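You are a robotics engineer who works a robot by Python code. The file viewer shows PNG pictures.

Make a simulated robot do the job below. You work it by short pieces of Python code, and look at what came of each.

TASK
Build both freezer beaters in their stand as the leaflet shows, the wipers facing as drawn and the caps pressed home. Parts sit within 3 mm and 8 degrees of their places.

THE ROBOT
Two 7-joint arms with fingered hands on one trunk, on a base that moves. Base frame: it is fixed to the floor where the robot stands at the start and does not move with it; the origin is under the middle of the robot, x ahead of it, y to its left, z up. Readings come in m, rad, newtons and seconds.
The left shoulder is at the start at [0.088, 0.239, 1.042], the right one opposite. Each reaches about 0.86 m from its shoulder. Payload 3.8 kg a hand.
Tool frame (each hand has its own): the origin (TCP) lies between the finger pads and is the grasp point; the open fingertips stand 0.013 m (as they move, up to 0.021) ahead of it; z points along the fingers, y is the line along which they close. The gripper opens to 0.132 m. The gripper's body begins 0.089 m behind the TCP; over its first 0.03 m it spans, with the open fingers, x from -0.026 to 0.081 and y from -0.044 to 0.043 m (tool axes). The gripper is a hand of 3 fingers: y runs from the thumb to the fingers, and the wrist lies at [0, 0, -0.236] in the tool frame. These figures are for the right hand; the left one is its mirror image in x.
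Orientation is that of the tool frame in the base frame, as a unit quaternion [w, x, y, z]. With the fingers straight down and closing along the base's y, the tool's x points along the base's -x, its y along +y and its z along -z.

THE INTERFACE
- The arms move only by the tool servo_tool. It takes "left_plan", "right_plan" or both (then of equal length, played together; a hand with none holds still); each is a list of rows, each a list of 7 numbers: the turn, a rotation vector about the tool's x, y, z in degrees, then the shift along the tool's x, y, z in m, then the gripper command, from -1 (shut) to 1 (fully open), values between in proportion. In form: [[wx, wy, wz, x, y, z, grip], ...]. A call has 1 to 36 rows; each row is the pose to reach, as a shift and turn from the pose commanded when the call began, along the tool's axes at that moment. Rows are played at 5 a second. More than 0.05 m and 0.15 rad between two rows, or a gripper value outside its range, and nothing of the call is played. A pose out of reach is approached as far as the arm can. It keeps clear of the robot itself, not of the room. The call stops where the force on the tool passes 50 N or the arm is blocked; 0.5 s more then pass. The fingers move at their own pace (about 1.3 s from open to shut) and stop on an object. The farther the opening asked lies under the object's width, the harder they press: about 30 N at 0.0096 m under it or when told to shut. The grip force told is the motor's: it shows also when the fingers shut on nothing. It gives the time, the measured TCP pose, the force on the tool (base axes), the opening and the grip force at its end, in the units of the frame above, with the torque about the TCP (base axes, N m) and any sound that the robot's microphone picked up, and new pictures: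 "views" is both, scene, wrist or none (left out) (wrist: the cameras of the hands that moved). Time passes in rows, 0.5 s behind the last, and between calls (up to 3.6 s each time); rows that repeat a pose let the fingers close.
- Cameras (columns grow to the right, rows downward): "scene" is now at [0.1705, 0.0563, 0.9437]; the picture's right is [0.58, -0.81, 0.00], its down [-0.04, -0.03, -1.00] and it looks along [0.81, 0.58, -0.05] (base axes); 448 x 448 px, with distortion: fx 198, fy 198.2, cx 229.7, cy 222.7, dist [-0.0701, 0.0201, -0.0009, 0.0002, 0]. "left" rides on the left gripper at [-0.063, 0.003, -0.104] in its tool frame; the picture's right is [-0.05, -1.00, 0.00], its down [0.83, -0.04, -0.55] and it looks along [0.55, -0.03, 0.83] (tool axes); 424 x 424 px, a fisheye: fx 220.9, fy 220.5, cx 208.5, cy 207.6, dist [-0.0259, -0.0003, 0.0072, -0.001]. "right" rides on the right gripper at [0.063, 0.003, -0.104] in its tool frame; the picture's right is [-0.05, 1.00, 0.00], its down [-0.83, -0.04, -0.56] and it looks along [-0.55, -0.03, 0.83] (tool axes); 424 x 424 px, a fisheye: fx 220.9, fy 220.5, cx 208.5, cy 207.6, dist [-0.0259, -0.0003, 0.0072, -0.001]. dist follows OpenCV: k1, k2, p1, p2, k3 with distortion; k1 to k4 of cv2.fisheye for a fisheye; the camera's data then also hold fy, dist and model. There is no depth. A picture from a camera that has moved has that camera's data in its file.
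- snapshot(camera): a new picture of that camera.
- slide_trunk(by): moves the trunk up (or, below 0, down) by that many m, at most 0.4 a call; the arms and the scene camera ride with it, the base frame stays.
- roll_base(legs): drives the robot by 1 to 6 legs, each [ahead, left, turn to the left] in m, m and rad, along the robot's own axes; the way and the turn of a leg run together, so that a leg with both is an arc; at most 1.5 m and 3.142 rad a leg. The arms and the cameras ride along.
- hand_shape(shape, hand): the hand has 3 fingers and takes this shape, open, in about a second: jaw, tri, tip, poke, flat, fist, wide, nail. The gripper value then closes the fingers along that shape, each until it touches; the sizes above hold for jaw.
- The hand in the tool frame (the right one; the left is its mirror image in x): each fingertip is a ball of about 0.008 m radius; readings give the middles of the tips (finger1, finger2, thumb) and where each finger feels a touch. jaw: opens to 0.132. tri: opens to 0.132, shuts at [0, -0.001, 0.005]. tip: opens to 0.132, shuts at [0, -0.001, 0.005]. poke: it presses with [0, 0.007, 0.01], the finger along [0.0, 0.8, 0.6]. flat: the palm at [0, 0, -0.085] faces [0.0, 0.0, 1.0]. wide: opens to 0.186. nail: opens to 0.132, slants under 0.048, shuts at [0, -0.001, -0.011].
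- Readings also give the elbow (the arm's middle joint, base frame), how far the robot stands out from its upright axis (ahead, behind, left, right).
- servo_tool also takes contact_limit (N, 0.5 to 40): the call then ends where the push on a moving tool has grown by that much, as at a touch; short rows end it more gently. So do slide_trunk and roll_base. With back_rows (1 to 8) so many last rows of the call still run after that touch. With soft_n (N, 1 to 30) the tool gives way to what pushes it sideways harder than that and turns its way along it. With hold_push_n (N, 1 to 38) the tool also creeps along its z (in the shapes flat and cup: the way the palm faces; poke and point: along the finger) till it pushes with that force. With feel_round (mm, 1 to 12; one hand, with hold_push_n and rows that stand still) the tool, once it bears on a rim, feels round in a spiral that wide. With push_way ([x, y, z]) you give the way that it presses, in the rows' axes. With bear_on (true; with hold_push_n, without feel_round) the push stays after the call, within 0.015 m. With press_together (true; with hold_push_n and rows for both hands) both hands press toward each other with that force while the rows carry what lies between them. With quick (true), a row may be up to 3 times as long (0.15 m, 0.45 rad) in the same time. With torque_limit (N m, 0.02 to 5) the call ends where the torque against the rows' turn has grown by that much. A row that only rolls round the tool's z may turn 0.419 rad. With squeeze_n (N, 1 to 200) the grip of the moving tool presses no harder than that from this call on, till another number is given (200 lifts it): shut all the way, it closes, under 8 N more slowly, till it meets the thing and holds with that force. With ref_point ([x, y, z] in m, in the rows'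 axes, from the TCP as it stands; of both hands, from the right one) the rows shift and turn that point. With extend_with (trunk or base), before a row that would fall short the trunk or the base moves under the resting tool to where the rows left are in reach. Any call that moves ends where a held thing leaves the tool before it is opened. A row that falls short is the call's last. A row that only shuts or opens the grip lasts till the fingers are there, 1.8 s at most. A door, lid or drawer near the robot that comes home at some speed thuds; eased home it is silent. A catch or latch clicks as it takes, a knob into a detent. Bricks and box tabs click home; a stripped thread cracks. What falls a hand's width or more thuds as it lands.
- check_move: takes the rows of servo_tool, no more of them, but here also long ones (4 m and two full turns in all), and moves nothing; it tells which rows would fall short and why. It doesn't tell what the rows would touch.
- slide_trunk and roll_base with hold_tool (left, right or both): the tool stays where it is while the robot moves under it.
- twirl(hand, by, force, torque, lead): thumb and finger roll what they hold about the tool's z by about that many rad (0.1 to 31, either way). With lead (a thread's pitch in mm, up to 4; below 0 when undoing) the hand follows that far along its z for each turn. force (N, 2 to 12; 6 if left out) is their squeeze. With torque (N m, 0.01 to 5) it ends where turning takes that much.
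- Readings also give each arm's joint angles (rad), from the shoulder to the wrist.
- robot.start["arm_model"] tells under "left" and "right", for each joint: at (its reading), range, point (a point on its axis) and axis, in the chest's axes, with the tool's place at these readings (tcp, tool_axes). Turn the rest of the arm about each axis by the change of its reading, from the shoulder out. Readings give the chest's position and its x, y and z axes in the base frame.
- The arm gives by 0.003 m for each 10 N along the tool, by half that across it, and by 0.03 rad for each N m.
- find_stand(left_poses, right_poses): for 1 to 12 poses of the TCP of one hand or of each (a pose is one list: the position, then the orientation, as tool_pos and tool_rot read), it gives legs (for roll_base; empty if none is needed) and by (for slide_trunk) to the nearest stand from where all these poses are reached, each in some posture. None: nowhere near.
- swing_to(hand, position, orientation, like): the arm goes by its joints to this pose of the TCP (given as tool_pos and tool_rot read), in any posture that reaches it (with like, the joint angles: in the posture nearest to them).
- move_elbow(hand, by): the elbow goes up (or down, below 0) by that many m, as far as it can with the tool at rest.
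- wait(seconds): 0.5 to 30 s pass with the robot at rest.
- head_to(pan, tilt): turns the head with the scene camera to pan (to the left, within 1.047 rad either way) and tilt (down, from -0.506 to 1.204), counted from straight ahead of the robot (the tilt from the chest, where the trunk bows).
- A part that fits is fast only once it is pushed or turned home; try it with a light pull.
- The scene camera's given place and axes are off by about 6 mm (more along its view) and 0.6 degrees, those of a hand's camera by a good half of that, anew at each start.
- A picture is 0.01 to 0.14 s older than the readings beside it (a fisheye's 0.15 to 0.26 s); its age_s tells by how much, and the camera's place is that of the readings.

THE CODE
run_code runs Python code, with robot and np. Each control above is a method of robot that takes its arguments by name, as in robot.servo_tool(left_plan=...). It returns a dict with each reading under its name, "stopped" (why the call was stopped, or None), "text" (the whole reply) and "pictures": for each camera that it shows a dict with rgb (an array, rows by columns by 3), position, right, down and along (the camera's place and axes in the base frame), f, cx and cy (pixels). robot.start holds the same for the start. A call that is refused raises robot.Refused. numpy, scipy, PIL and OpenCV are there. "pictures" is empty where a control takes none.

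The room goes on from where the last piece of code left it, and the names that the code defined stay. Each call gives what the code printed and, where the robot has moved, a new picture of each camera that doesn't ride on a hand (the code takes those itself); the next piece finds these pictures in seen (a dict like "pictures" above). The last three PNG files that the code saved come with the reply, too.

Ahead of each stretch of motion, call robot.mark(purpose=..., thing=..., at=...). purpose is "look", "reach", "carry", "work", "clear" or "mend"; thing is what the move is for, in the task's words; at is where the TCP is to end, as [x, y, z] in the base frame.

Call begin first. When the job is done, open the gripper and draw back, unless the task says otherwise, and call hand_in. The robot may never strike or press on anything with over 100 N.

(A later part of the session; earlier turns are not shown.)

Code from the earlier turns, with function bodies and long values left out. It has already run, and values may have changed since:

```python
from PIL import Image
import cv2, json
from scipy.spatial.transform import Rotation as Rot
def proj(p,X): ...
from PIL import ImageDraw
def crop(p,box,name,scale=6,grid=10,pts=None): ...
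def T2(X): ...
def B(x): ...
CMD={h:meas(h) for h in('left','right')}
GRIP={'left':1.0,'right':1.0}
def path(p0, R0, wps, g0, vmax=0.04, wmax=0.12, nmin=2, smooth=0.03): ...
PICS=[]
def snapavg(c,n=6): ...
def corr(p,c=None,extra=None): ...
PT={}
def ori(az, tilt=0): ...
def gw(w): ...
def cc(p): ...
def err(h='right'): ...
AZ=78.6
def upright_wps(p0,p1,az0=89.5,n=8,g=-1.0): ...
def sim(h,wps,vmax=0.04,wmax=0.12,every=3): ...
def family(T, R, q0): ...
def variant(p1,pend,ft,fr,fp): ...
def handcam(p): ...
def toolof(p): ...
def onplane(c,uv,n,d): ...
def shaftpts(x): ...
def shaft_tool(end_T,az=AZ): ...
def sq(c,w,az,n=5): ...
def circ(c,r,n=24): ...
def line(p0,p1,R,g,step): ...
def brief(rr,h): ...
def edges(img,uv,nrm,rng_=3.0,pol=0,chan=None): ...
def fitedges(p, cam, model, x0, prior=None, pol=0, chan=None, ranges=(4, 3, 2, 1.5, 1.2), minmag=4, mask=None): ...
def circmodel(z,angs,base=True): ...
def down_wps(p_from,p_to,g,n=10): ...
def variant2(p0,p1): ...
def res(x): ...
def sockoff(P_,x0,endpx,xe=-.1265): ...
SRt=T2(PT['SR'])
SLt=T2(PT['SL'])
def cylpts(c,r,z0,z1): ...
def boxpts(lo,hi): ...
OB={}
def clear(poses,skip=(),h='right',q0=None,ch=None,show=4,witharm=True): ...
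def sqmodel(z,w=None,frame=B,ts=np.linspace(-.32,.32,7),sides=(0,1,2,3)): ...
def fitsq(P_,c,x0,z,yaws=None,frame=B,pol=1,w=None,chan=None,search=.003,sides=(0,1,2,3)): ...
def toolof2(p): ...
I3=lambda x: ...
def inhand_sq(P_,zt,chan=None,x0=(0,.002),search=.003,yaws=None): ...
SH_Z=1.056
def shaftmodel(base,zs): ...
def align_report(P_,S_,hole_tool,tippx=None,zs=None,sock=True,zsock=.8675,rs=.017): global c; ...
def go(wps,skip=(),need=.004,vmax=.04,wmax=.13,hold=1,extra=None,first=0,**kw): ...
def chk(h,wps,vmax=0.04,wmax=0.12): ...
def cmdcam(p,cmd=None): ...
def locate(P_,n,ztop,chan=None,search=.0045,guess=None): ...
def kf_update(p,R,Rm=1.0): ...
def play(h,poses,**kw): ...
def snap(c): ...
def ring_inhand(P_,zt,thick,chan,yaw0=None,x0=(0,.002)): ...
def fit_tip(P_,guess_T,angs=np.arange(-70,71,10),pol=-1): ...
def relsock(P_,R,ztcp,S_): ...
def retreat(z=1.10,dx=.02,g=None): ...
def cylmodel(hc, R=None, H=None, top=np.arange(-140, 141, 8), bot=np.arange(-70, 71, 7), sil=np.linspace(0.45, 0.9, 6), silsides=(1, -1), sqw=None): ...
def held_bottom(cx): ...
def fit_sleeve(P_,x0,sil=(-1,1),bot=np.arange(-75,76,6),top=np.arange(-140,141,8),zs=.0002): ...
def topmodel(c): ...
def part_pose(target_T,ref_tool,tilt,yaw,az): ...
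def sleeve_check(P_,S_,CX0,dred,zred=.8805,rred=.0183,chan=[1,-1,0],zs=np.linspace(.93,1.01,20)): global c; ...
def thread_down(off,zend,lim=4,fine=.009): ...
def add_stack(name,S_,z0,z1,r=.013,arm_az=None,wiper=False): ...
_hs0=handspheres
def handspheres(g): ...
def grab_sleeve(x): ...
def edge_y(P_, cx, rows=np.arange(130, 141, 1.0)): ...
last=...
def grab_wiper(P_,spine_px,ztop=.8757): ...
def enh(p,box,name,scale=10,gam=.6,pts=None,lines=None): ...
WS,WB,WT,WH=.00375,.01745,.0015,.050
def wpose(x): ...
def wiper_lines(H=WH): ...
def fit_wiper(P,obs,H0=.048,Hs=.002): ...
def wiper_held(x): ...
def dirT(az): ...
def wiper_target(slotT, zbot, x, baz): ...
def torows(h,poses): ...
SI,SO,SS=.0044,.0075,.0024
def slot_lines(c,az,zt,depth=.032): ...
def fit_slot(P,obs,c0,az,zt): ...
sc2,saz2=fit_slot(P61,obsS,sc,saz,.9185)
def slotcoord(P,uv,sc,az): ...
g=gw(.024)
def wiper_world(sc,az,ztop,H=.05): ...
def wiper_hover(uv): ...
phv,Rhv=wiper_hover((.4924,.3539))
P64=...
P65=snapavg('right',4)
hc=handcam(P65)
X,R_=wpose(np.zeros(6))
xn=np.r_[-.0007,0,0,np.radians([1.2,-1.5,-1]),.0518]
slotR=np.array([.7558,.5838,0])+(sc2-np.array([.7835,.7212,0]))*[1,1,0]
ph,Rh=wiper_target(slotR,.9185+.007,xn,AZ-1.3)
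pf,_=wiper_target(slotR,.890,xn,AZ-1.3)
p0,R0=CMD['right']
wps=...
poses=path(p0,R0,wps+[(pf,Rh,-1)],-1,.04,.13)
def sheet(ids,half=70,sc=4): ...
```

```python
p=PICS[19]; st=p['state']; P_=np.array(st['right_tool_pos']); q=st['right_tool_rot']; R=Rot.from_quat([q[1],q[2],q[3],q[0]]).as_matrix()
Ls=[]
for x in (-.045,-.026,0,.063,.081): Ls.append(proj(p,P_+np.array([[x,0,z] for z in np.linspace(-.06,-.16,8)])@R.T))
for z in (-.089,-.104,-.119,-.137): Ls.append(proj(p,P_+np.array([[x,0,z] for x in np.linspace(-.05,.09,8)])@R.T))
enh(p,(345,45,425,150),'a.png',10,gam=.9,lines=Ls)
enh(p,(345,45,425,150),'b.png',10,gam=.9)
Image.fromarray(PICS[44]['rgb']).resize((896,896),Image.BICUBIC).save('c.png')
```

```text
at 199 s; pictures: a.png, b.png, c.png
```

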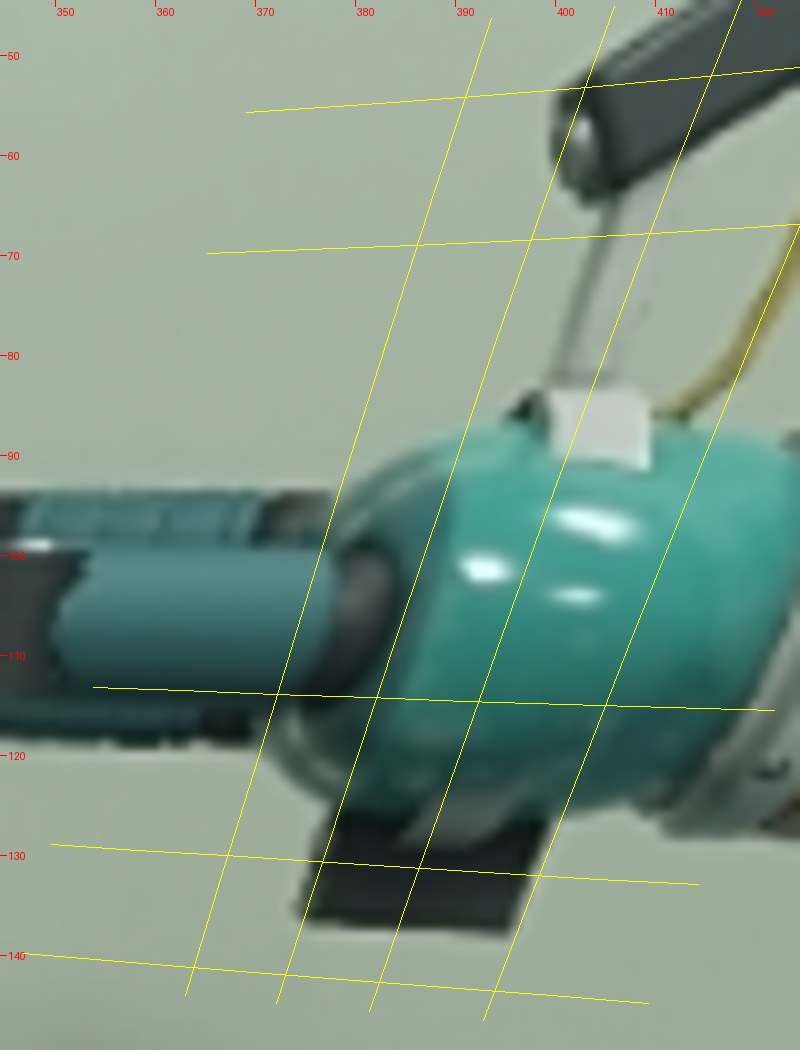

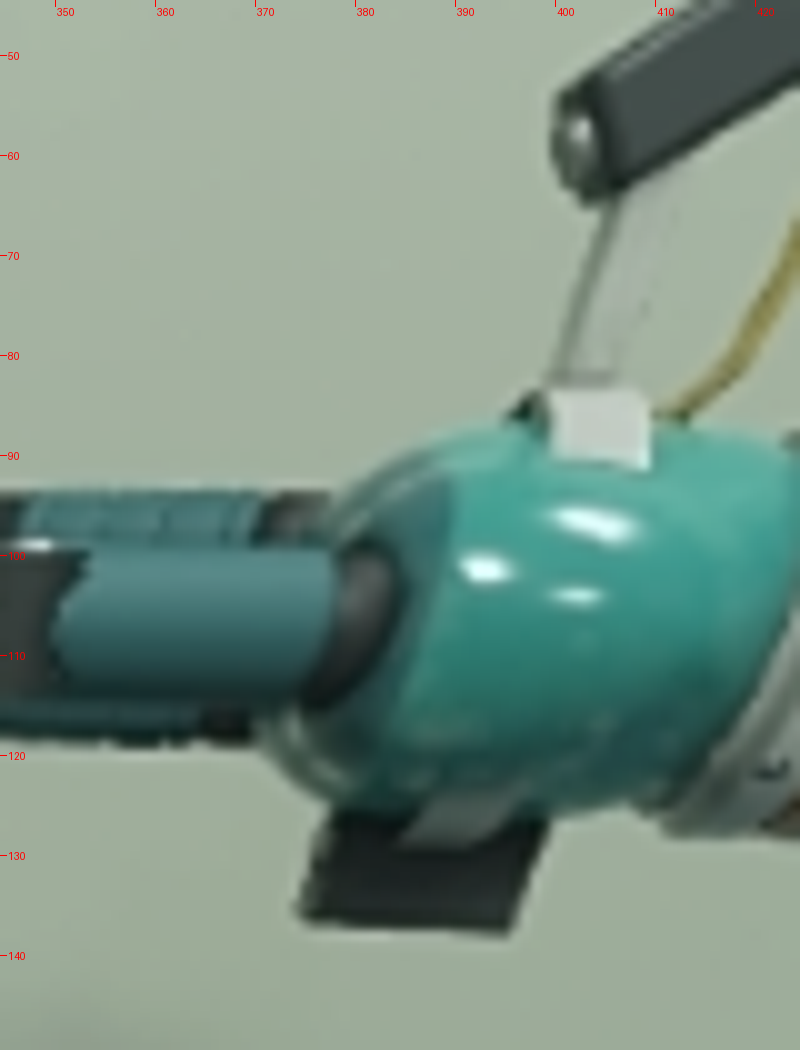

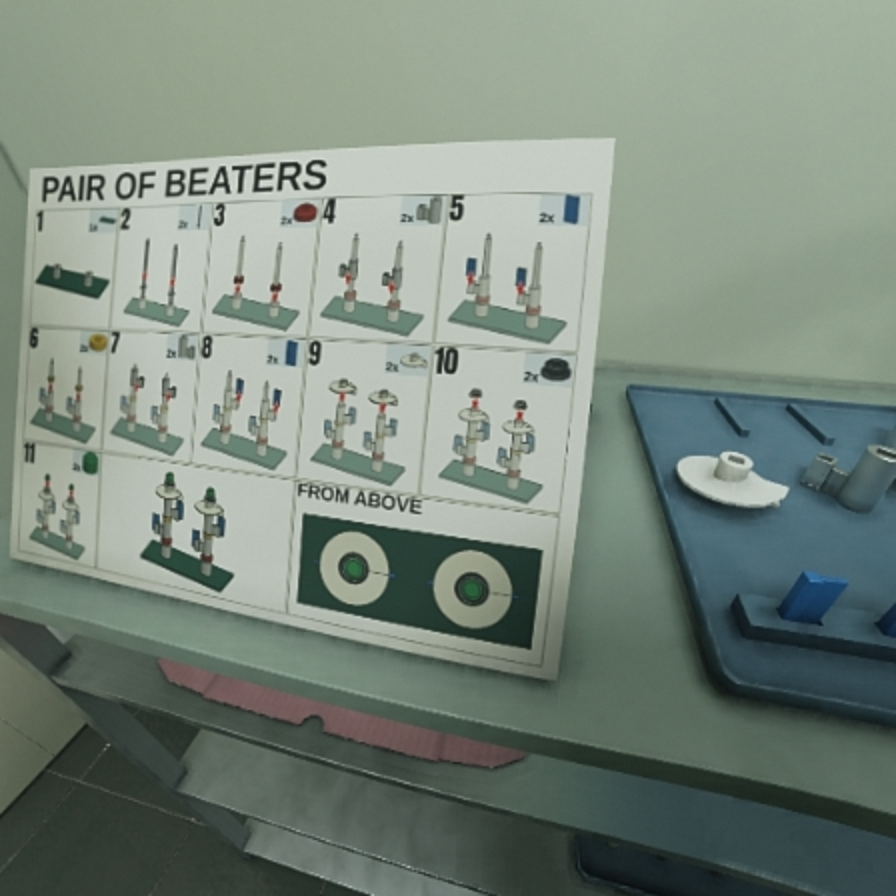

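```python
_hs1=_hs0
def _hs0(g):
    H_=_hs1(g); H_=H_[~((np.abs(H_[:,0]-.066)<1e-6)&(np.abs(H_[:,3]-.018)<1e-6))]
    pen=[[.063+.55*t,.0015,-.104-.83*t,.009] for t in np.arange(.004,.056,.006)]+[[.056,0,-.114,.007]]
    return np.vstack([H_,pen])
def wiper_target(slotT,zbot,x,baz,roll=0):
    X,R_=wpose(x); d=B(dirT(baz)); Rw=np.array([d,np.cross([0,0,-1.],d),[0,0,-1.]]).T
    Rw=Rot.from_rotvec(-d*np.radians(roll)).as_matrix()@Rw   # top moves toward baz+90
    R=Rw@R_.T; return B([slotT[0],slotT[1],zbot])-R@(X+R_@[0,0,x[6]]),R
xn=np.r_[-.002,-.0007,0,np.radians([2,-1.5,-1]),.0518]; HELD=wiper_held(xn)
ph,Rh=wiper_target(slotR,.9185+.007,xn,AZ+4,3.5); pf,_=wiper_target(slotR,.890,xn,AZ+4,3.5)
cam_=T2(pf+Rh@[.075,0,-.122])-SLt; print('pen vs SL along/across',cam_@dirT(AZ),cam_@dirT(AZ+90))
wps=[(p0+[0,0,.045],R0,-1),(B([.54,.385,1.0]),ori(62,6),-1),(B([.665,.52,1.11]),ori(0,0),-1),(B([.715,.62,1.11]),ori(-65,8),-1),(B([.745,.64,1.05]),Rh,-1),(ph+B([-.006,.004,.025]),Rh,-1),(ph,Rh,-1)]
poses=path(p0,R0,wps+[(pf,Rh,-1)],-1,.04,.13); clear(poses[3:],show=6); chk('right',wps+[(pf,Rh,-1)],.04,.13)
H_=HELD; HELD=[]; clear(line(ph,pf,Rh,-1,.004),witharm=False); HELD=H_
```

```text
pen vs SL along/across -0.00581634583917914 0.01625063252403635
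clearance [('SR', -3, 28), ('SL', -2, 27), ('leaflet', 32, 8), ('W3', 72, 0), ('rack', 78, 0), ('A1', 96, 0)] of 29 qend [ 1.35  1.26 -1.23  1.46  1.48 -1.56  1.18] elbow [0.56 0.43 1.2 ] margin 0.04 ikfail []
check: 32 every row is in reach
clearance [('SL', -2, 6), ('SR', 6, 4), ('leaflet', 129, 1), ('wall', 145, 0)] of 9
at 199 s; pictures: scene
```

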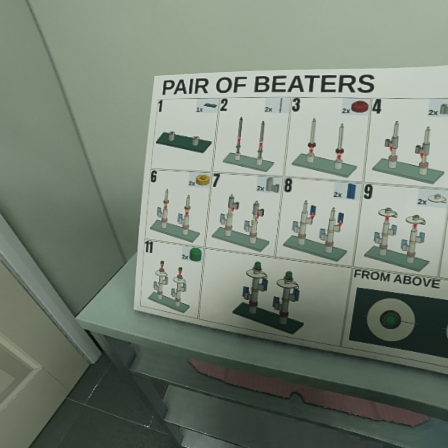

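```python
robot.mark(purpose='carry',thing='lower wiper into the right beater',at=list(map(float,pf)))
ph,Rh=wiper_target(slotR,.9185+.008,xn,AZ+4,4.5)
wps=[(p0+[0,0,.045],R0,-1),(B([.54,.385,1.0]),ori(62,6),-1),(B([.665,.52,1.11]),ori(0,0),-1),(B([.715,.62,1.11]),ori(-65,8),-1),(B([.745,.637,1.05]),Rh,-1),(ph+B([-.006,.002,.025]),Rh,-1),(ph,Rh,-1)]
if go(wps,need=.002,first=3,hold=3):
    P66=snapavg('right',6); Image.fromarray(P66['rgb']).resize((848,848),Image.BICUBIC).save('c.png')
    enh(P66,(185,120,235,172),'a.png',16,gam=.8)
    enh(P66,(185,175,235,227),'b.png',16,gam=.6)
```

```text
clearance [('SL', 4, 27), ('SR', 11, 27), ('leaflet', 33, 8), ('W3', 72, 0)] of 28 qend [ 1.4   1.29 -1.21  1.49  1.5  -1.62  1.18] elbow [0.56 0.42 1.22] margin 0.04 ikfail []
check: 31 every row is in reach
t=206.1 right T[0.7635 0.6252 0.9739] cmd-meas(mm)[-1.   0.8  0.2] rot[-0.1 -0.2 -0.2] F[ 0.1  0.1 -0.8] M[ 0.01  0.04 -0.01] w=0.0037 gf=11.9
    right_touch: [[0.0082, 0.0011, 0.0051], [-0.0112, 0.0022, 0.0041], [-0.0012, -0.0031, 0.0034]]
q [1.375, 1.297, -1.159, 1.497, 1.487, -1.632, 1.176] elbow [0.562 0.424 1.212] chest [0.108 0.727 1.18 ]
at 206 s; pictures: scene, c.png, a.png, b.png
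```

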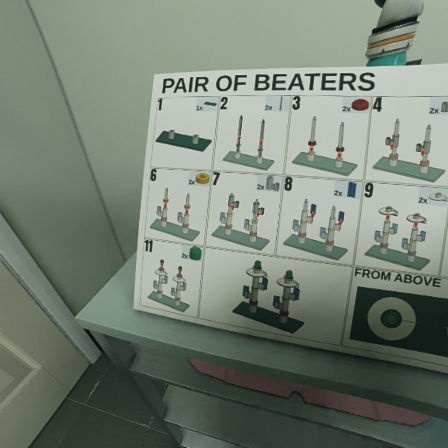

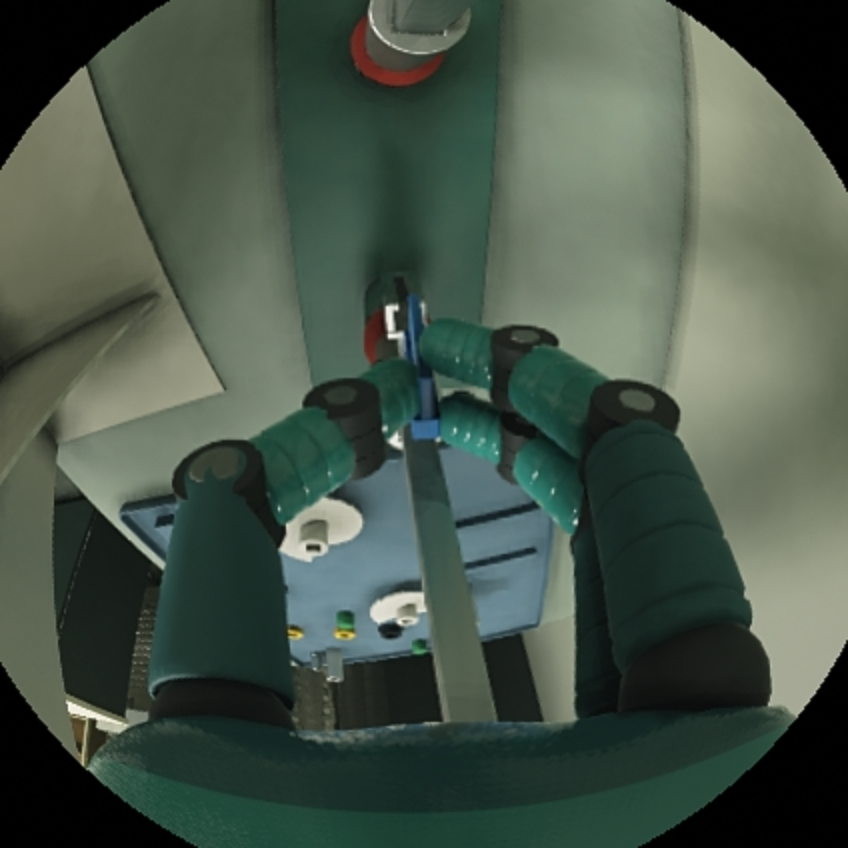

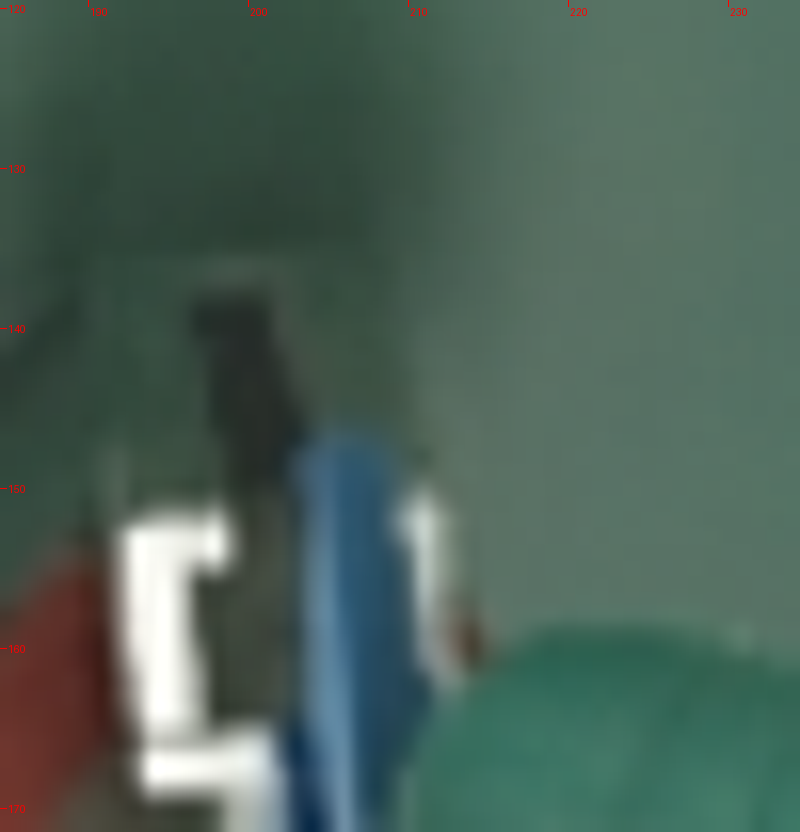

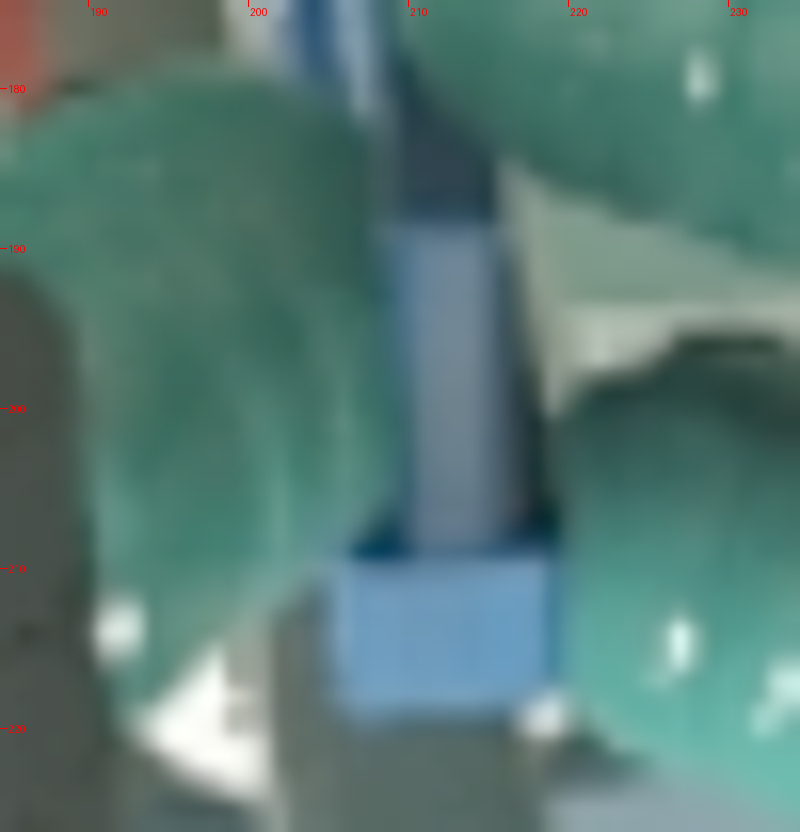

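```python
obsS=[((SO,SO,0),(191.5,152.3),.4),((SO,-SO,0),(212,150),.6),((SO,SS,0),(198.6,151.4),.4),((SI,SS,0),(199,155),.4),((SI,SI,0),(196,155.4),.4),((-SO,SO,0),(193.2,169.3),.5),((-SI,SI,0),(197.3,165.3),.4),
      ((SO,SS,-.029),(196.2,138),.6),((SO,-SS,-.029),(201.8,137.4),.6)]
scR,sazR=fit_slot(P66,obsS,slotR,AZ,.9185)
obs=[((-WS,-WS,0),(205.8,219.6),.5),((-WS,WS,0),(219.6,218.8),.8),((WS,-WS,0),(205.2,209.4),.6),((WS,WS,0),(219.4,208.8),.6),
     ((WB,-WT,0),(209.5,188.3),.4),((WB,WT,0),(215.3,188.3),.4),((WB,-WT,1),(204,146.8),.35),((WB,WT,1),(208.6,146.6),.35),((WS,-WS,.962),(202,164.8),.5),((WS,-WT,0),(210,209.2),.5),((WS,WT,0),(215.7,209),.5)]
xw=fit_wiper(P66,obs,.0518,.0001); X,R_=wpose(xw); hc=handcam(P66)
p0,R0=CMD['right']; bot=T2(p0+R0@(X+R_@[0,0,xw[6]])); print('wiper bottom',bot,'slot-bottom (along,across mm)',((scR-bot)@dirT(AZ)*1e3).round(2),((scR-bot)@dirT(AZ+90)*1e3).round(2))
enh(P66,(185,128,240,225),'a.png',10,gam=.8,lines=[proj(cmdcam(P66),L) for L in slot_lines(scR,sazR,scR[2])]+[proj(hc,X+L@R_.T) for L in wiper_lines(xw[6])])
pa,Ra=wiper_target(scR,.9185+.0025,xw,sazR+3,3.5); print((T2(pa-p0)*1e3).round(1),Rot.from_matrix(R0.T@Ra).as_rotvec(degrees=True))
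# SL carrier top as seen now
enh(P66,(165,0,245,50),'b.png',10,gam=.9,pts=proj(cmdcam(P66),B(np.array([SLt[:2].tolist()+[.9415]])+.013*np.array([dirT(a) for a in range(0,360,15)]))))
cam_=T2(pa+Ra@[.075,0,-.122])-SLt; print('pen vs SL along/across',cam_@dirT(AZ),cam_@dirT(AZ+90))
```

```text
slot T [0.7608 0.6166] d [-3.2   0.52 -0.23] yaw 1.84 rms 0.83
shift mm [-2.54 -0.62  0.14] rot deg [ 3.14 -3.38  1.86] H 0.0518 rms 0.42
wiper bottom [0.76279133 0.61372923 0.92637359] slot-bottom (along,across mm) 2.37 2.55
[-3.1  1.5 -5.1] [-0.71453911  2.00422608 -3.52418021]
pen vs SL along/across -0.00991905192539493 0.028211833763546048
at 206 s; pictures: a.png, b.png
```

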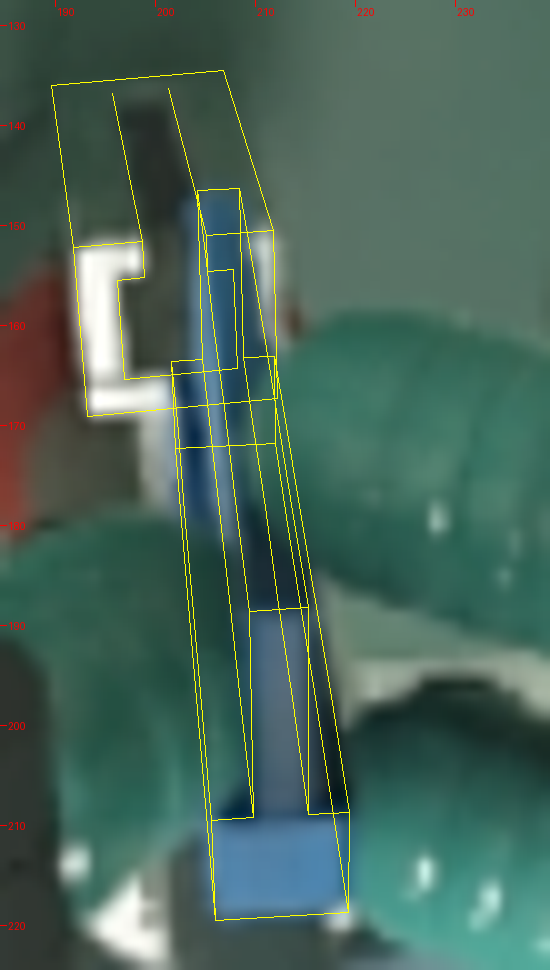

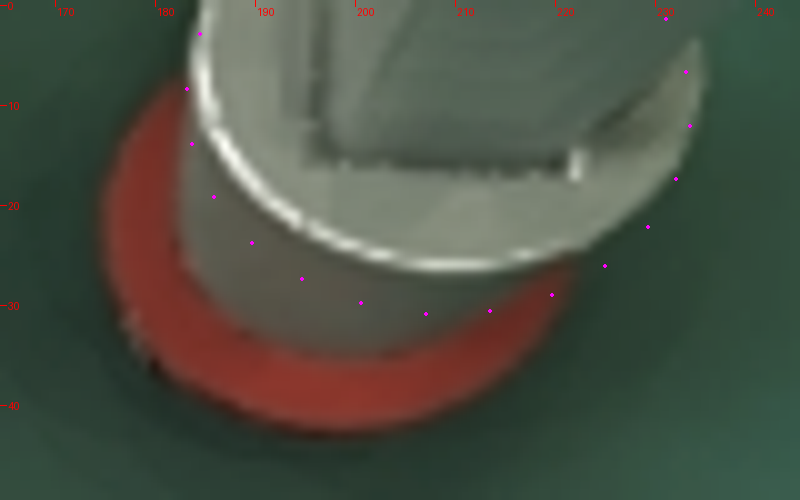

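```python
xw=fit_wiper(P66,obs,.0510,.0001)
pa,Ra=wiper_target(scR,.9185+.0032,xw,sazR+1.0,2.5); print((T2(pa-p0)*1e3).round(1),Rot.from_matrix(R0.T@Ra).as_rotvec(degrees=True))
cam_=T2(pa+Ra@[.075,0,-.122])-SLt; print('pen vs SL along/across',cam_@dirT(AZ),cam_@dirT(AZ+90))
X,R_=wpose(xw); dn=Ra@R_[:,2]; dn=(dn+[0,0,-1])/2; dn/=-dn[2]
pm=pa.copy(); pm[2]=(pa[2]+p0[2])/2
rr=play('right',[(pm,Ra,-1),(pa,Ra,-1),(pa,Ra,-1)]+line(pa,pa+dn*.008,Ra,-1,.002)+line(pa+dn*.008,pa+dn*.035,Ra,-1,.005),contact_limit=4)
print(T2(CMD['right'][0]),T2(pa))
P67=snapavg('right',6); enh(P67,(180,125,250,225),'b.png',9,gam=.8)
```

```text
shift mm [-2.43 -0.62  0.04] rot deg [ 3.17 -3.02  1.84] H 0.051 rms 0.43
[-1.9  1.3 -5.3] [ 0.51435131  1.43085936 -1.67557831]
pen vs SL along/across -0.008345583256751301 0.021995182609330997
t=209.7 right T[0.7607 0.6272 0.9389] cmd-meas(mm)[ 0.7 -0.4  0. ] rot[ 0.1  0.4 -0. ] F[1.  0.7 1.3] M[-0.02 -0.02 -0.01] w=0.0037 gf=12.5
    right_touch: [[0.0086, 0.0013, 0.0047], [-0.0108, 0.0032, 0.0041], [-0.0013, -0.0034, 0.003]]
    stopped in row 14 (right hand): the force on the tool changed by as much as was asked; the commanded pose now lies on the row's line, as far along as the tool got
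[0.7614183  0.62685382 0.93891728] [0.76077391 0.62695083 0.96878219]
at 210 s; pictures: scene, b.png
```

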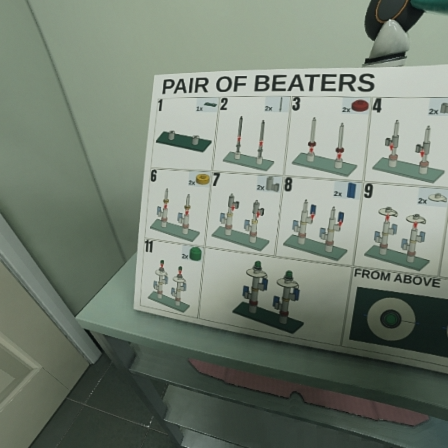

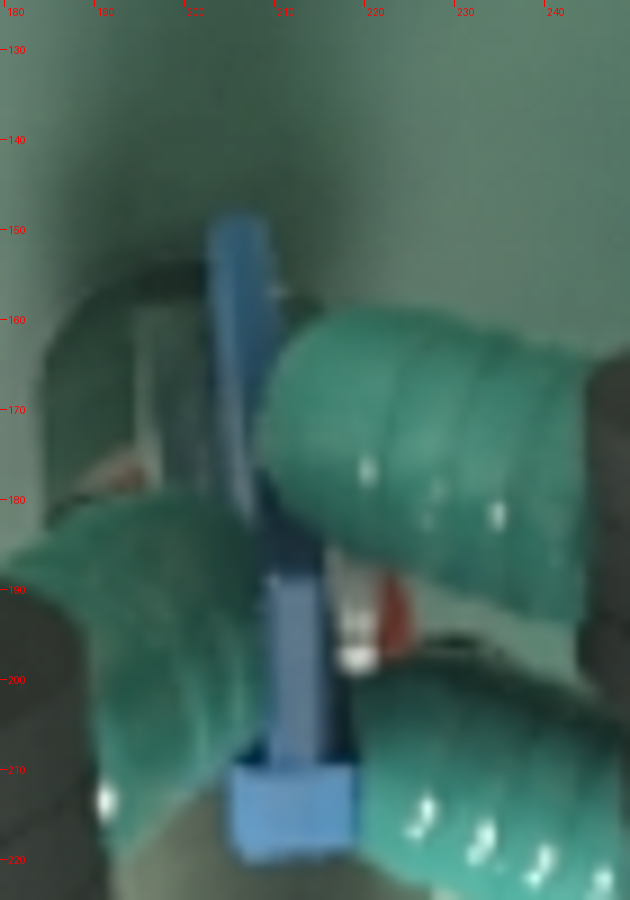

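```python
p0,R0=CMD['right']
robot.mark(purpose='clear',thing='lower wiper in the right beater',at=list(map(float,p0+[0,0,.02])))
g=gw(.024); pu=p0+B([-.002,0,.02])
play('right',[(p0,R0,g),(p0,R0,g),(p0+[0,0,.008],R0,g),(pu,R0,g),(pu,R0,g),(pu,R0,g)])
HELD=[]; add_stack('SR',SRt,.8865,.9415,.013,AZ,True)
P68=snapavg('right',6); c=cmdcam(P68)
enh(P68,(175,115,245,215),'b.png',9,gam=.8,lines=[proj(c,L) for L in slot_lines(scR,sazR,.9185)[:2]+wiper_world(scR,sazR,.9395,.05)[:2]])
```

```text
t=211.8 right T[0.7599 0.6268 0.9589] cmd-meas(mm)[-0.6  0.3 -0.4] rot[ 0.1  0.4 -0. ] F[-0.6 -0.4  0.6] M[ 0.03 -0.02  0.02] w=0.023 gf=0.1
at 212 s; pictures: scene, b.png
```

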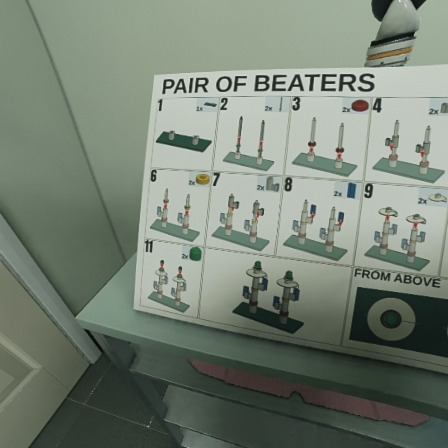

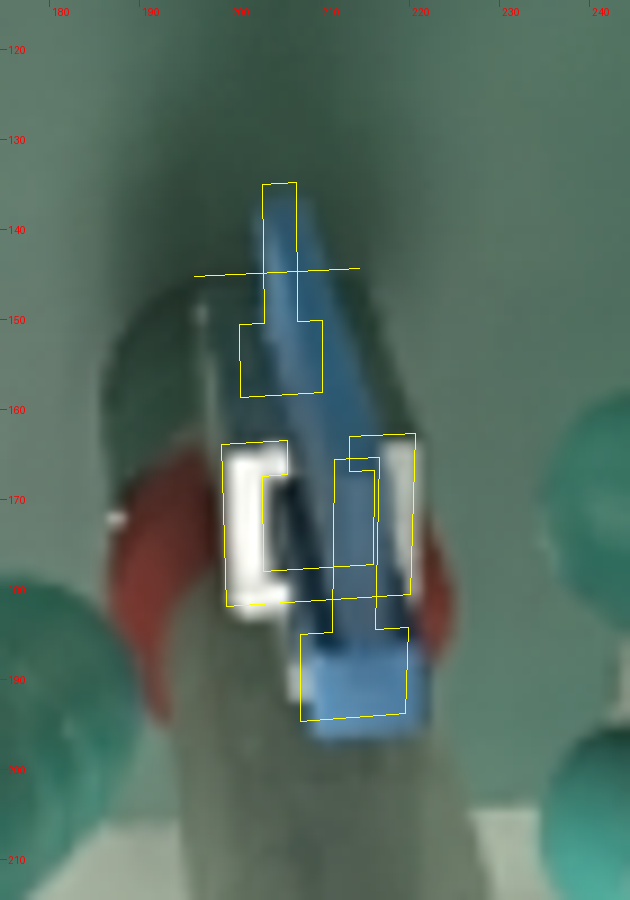

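```python
def bestviews(X,n=4,tmin=0):
    out=[]
    for i,p in enumerate(PICS):
        if p['cam']!='right' or 'state' not in p or p['state']['time_s']<tmin: continue
        uv=proj(corr(p),X); d=np.linalg.norm(X-p['position']); el=(p['position']-X)[2]/d
        if np.hypot(*(uv-210))<205 and uv[1]<330: out.append((d/el**1,i,uv.round(),round(p['state']['time_s'])))
    return sorted(out,key=lambda a:a[0])[:n]
def views_sheet(X,L,half=22,sc=7,name='a.png'):
    W=2*half*sc; S=Image.new('RGB',(W*4,W*((len(L)+3)//4)))
    for k,(d,i,uv,t) in enumerate(L):
        p=PICS[i]; c=corr(p); Xk=X[k] if np.ndim(X)==2 else X
        gx,gy=np.meshgrid(np.linspace(half,-half,W)*1e-3*1.0,np.linspace(half,-half,W)*1e-3*1.0)
        pts=Xk+B(np.stack([gy,gx,0*gx],-1).reshape(-1,3)); uv=proj(c,pts).reshape(W,W,2).astype(np.float32)
        im=Image.fromarray(cv2.remap(p['rgb'],uv[...,0],uv[...,1],cv2.INTER_CUBIC)); ImageDraw.Draw(im).text((3,3),f'{i} t={t}',fill=(255,0,0))
        S.paste(im,((k%4)*W,(k//4)*W))
    S.save(name)
L1=bestviews(PT['Y1']); L2=bestviews(PT['Y2']); print(L1,L2)
views_sheet(np.array([PT['Y1']]*4+[PT['Y2']]*4),L1+L2,22,6)
```

```text
[(np.float64(0.36558486980133864), 10, array([314., 157.]), 0), (np.float64(0.44997336938878424), 11, array([286., 133.]), 2), (np.float64(0.5119790723757254), 2, array([102., 116.]), 11), (np.float64(0.5119790723757254), 6, array([102., 116.]), 11)] [(np.float64(0.43400741388641795), 10, array([299., 205.]), 0), (np.float64(0.4959933430275383), 11, array([277., 171.]), 2), (np.float64(0.5682561382806282), 2, array([ 99., 152.]), 11), (np.float64(0.5682561382806282), 6, array([ 99., 152.]), 11)]
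at 212 s; pictures: a.png
```

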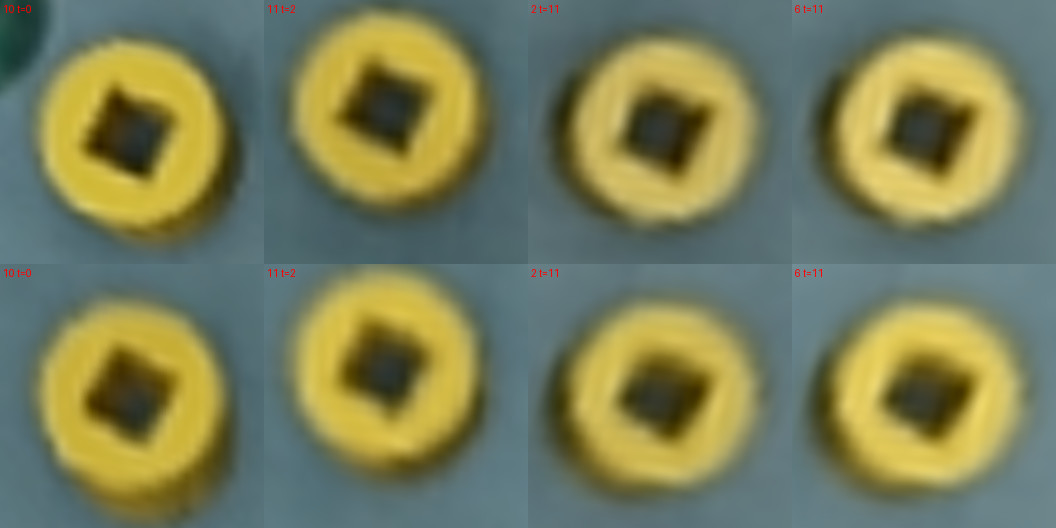

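```python
g0=gw(.024); g=gw(.046); p0,R0=CMD['right']
y1=T2(PT['Y1']); Rp=ori(-27); phv=B([y1[0],y1[1],.876])-Rp@[0,.002,0]
robot.mark(purpose='reach',thing='first yellow ring',at=list(map(float,[phv[0],phv[1],.841])))
wps=[(p0+B([-.012,.004,.05]),R0,g0),(B([.725,.63,1.075]),ori(-95,10),g0),(B([.68,.52,1.11]),ori(-70,5),g0),(B([.53,.2,.98]),ori(-32),g),(phv+[0,0,.035],Rp,g),(phv,Rp,g)]
if go(wps,need=.002,hold=3):
    P69=snapavg('right',6); Image.fromarray(P69['rgb']).resize((848,848),Image.BICUBIC).save('c.png')
    YCH=[.6,.6,-.6]
    x,t=locate(P69,'Y1',.836,chan=YCH); uv=proj(cmdcam(P69),PT['Y1']).astype(int)
    crop(P69,(uv[0]-35,uv[1]-35,uv[0]+35,uv[1]+35),'a.png',10,pts=t)
```

```text
clearance [('SR', 11, 4), ('SL', 12, 0), ('Y1', 30, 20), ('W4', 40, 20)] of 21 qend [ 1.49  2.42 -2.28  1.58  2.04 -0.88 -1.42] elbow [0.28 0.24 1.29] margin 0.05 ikfail []
check: 21 every row is in reach
t=216.7 right T[0.4988 0.1386 0.8764] cmd-meas(mm)[-0.  -1.9 -0.4] rot[0.3 0.  0.1] F[ 0.7 -0.7  0.2] M[ 0.    0.   -0.02] w=0.0441 gf=0.1
q [1.314, 2.361, -2.229, 1.604, 2.182, -0.792, -1.47] elbow [0.301 0.245 1.311] chest [0.107 0.729 1.181]
Y1 [499.7 138.7] yaw 64.0 w 12.5 e 0.13
at 217 s; pictures: scene, c.png, a.png
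```

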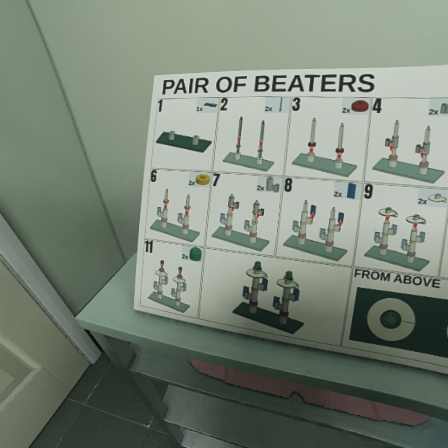

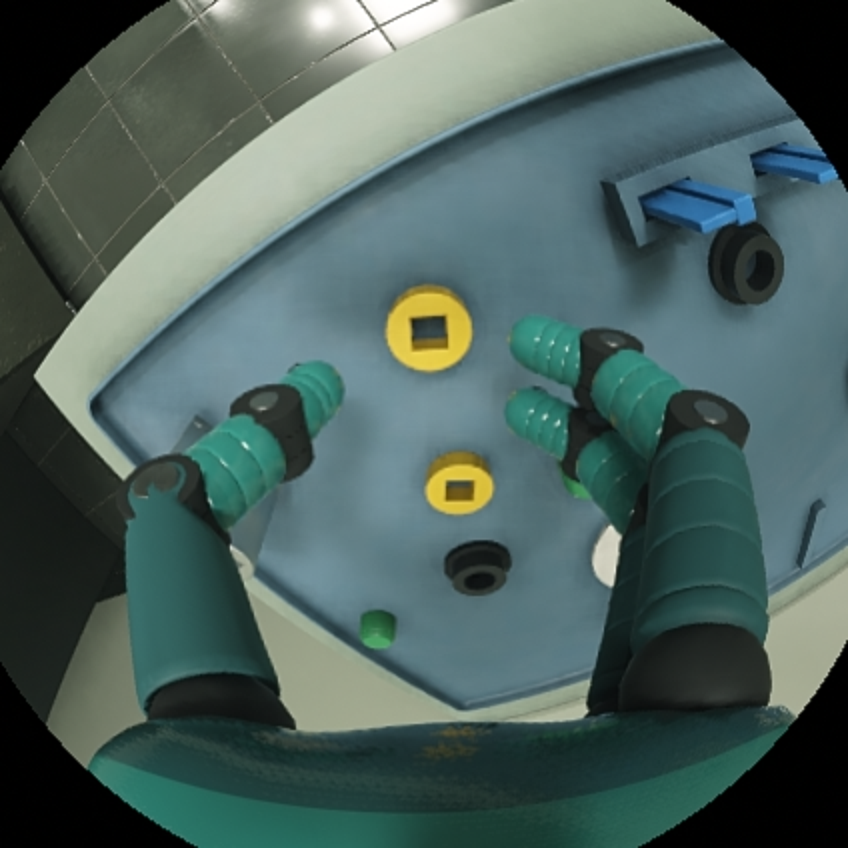

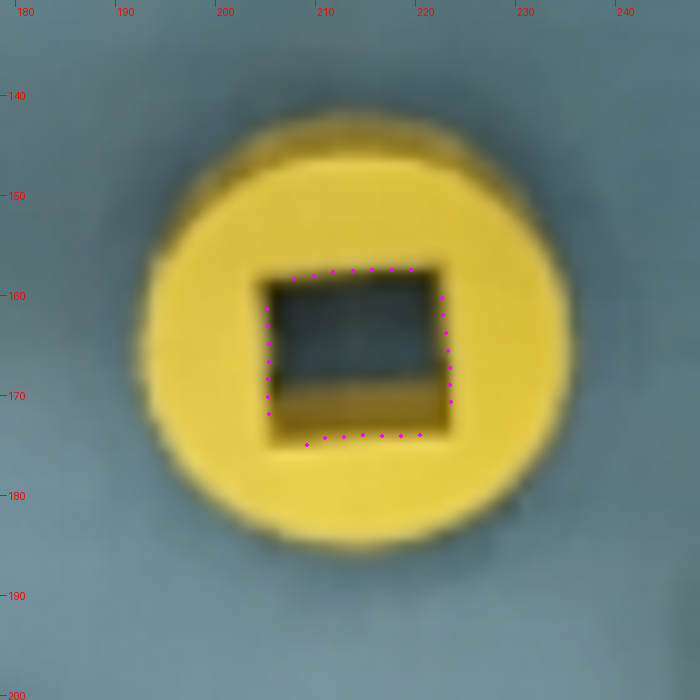

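```python
def grab_low(xy,az,sq=12,zq=.846,zend=.837,yoff=.002,up=.0004):
    p0,R0=CMD['right']; g=GRIP['right']; R=ori(az); p1=B([xy[0],xy[1],zq])-R@[0,yoff,0]
    play('right',path(p0,R0,[(p1,R,g)],g,.015,nmin=3))
    p2=p1.copy(); p2[2]=zend
    rr=play('right',line(p1,p2,R,g,.002),contact_limit=3)
    p3=CMD['right'][0]+[0,0,up]
    play('right',[(p3,R,-1.),(p3,R,-1.)],squeeze_n=sq); print(last['right_fingertips'])
grab_low(x[:2],np.degrees(x[2])-90)
P70=snapavg('right',6); zt=CMD['right'][0][2]-.836; print(zt)
xi,t=inhand_sq(P70,zt,YCH,yaws=[-6,-3,0,3,6]); crop(P70,(170,150,260,240),'a.png',8,pts=t)
```

```text
t=217.9 right T[0.4985 0.1381 0.8442] cmd-meas(mm)[ 0.3 -1.2  1.8] rot[0.  0.  0.2] F[ 0.3  0.5 -0.6] M[0.   0.01 0.02] w=0.0441 gf=0.2
t=219.4 right T[0.4976 0.1367 0.8401] cmd-meas(mm)[1.2 0.2 0. ] rot[0.  0.1 0.2] F[-0.4  0.9 -1. ] M[-0.02  0.    0.02] w=0.0452 gf=0.2
    stopped in row 5 (right hand): the force on the tool changed by as much as was asked; the commanded pose now lies on the row's line, as far along as the tool got
t=220.8 right T[0.4989 0.1364 0.8398] cmd-meas(mm)[-0.1  0.5  0.7] rot[0.  0.  0.2] F[-0.4  0.9  1. ] M[-0.01 -0.01 -0.03] w=0.0224 gf=8.3
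    right_touch: [[0.0083, 0.0162, 0.0052], [-0.0082, 0.0148, 0.0057], [0.0009, -0.0118, 0.0043]]
[[0.0118, 0.021, 0.0045], [-0.012, 0.0205, 0.0049], [0.0007, -0.018, 0.0046]]
0.003877481409670036
in hand [ 0.74  2.58 12.49] -1.9 0.11
at 221 s; pictures: scene, a.png
```

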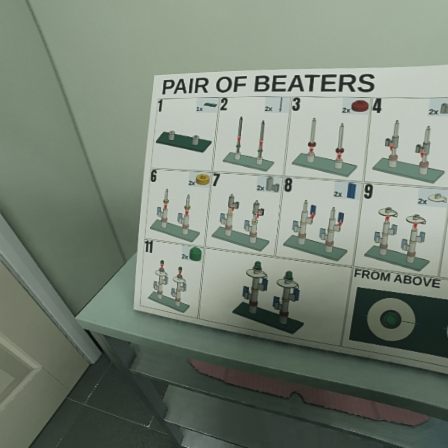

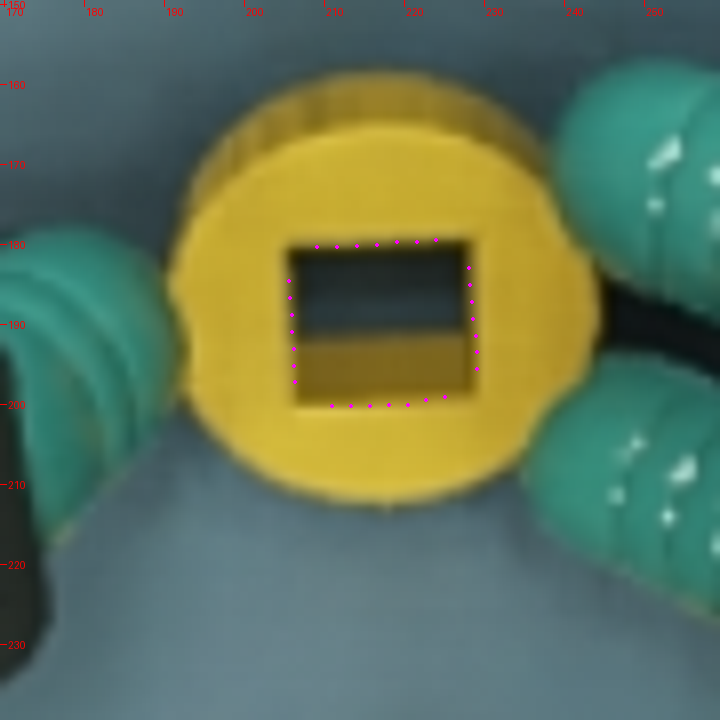

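```python
OB.pop('Y1',None)
hole=np.array([xi[0],xi[1],zt+.010]); HELD=[[xi[0],xi[1],zt+.005,.012]]
azp=AZ-90+np.degrees(xi[2]); Rp=ori(azp)
def over(S,zbot,hole,R): return B([S[0],S[1],zbot])-R@hole
ph=over(SLt,1.0708+.005,hole,Rp); p0,R0=CMD['right']
robot.mark(purpose='carry',thing='yellow ring onto the left shaft',at=list(map(float,[ph[0],ph[1],.992])))
wps=[(p0+[0,0,.05],R0,-1),(B([.60,.30,1.03]),ori(-20),-1),(B([.72,.56,1.125]),Rp,-1),(ph+B([-.012,-.03,.025]),Rp,-1),(ph,Rp,-1)]
if go(wps,need=-.003,first=2,hold=3,extra=[(ph-[0,0,.097],Rp,-1)],skip=('SL',)):
    P71=snapavg('right',6); Image.fromarray(P71['rgb']).resize((848,848),Image.BICUBIC).save('c.png')
    def shaft_lines(S,az=AZ,z0=.9415):
        sq=np.array([dirT(az+45+90*k)*.006*2**.5 for k in range(5)]); S=np.array([S[0],S[1],0])
        Ls=[B(S+sq+[0,0,SH_Z]),B(S+sq+[0,0,z0])]+[B(np.array([S+q+[0,0,z] for z in np.linspace(z0,SH_Z,6)])) for q in sq[:4]]
        Ls.append(B(np.array([S+.00275*dirT(a)+[0,0,1.0708] for a in range(0,361,20)])))
        Ls.append(B(np.array([S+.013*dirT(a)+[0,0,z0] for a in range(0,361,15)])))
        return Ls
    enh(P71,(170,90,260,220),'a.png',7,gam=.8,lines=[proj(cmdcam(P71),L) for L in shaft_lines(SLt)]); enh(P71,(170,90,260,220),'b.png',7,gam=.8)
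```

```text
clearance [('SR', 33, 14), ('W4', 51, 0), ('leaflet', 65, 21), ('rack', 71, 0)] of 22 qend [ 1.42  1.04 -1.01  1.16  1.51 -1.7  -0.41] elbow [0.58 0.5  1.19] margin 0.09 ikfail []
check: 24 every row is in reach
t=225.8 right T[0.7834 0.7173 1.0911] cmd-meas(mm)[ 0.3  1.  -1.4] rot[-0.4 -0.2 -0.3] F[0.1 0.3 0. ] M[ 0.01 -0.01  0.  ] w=0.0216 gf=12.4
    right_touch: [[0.0088, 0.0158, 0.0053], [-0.0078, 0.0148, 0.0046], [0.0015, -0.0104, 0.0037]]
q [1.639, 1.066, -1.101, 1.066, 1.613, -1.819, -0.449] elbow [0.581 0.511 1.254] chest [0.107 0.729 1.182]
at 226 s; pictures: scene, c.png, a.png, b.png
```

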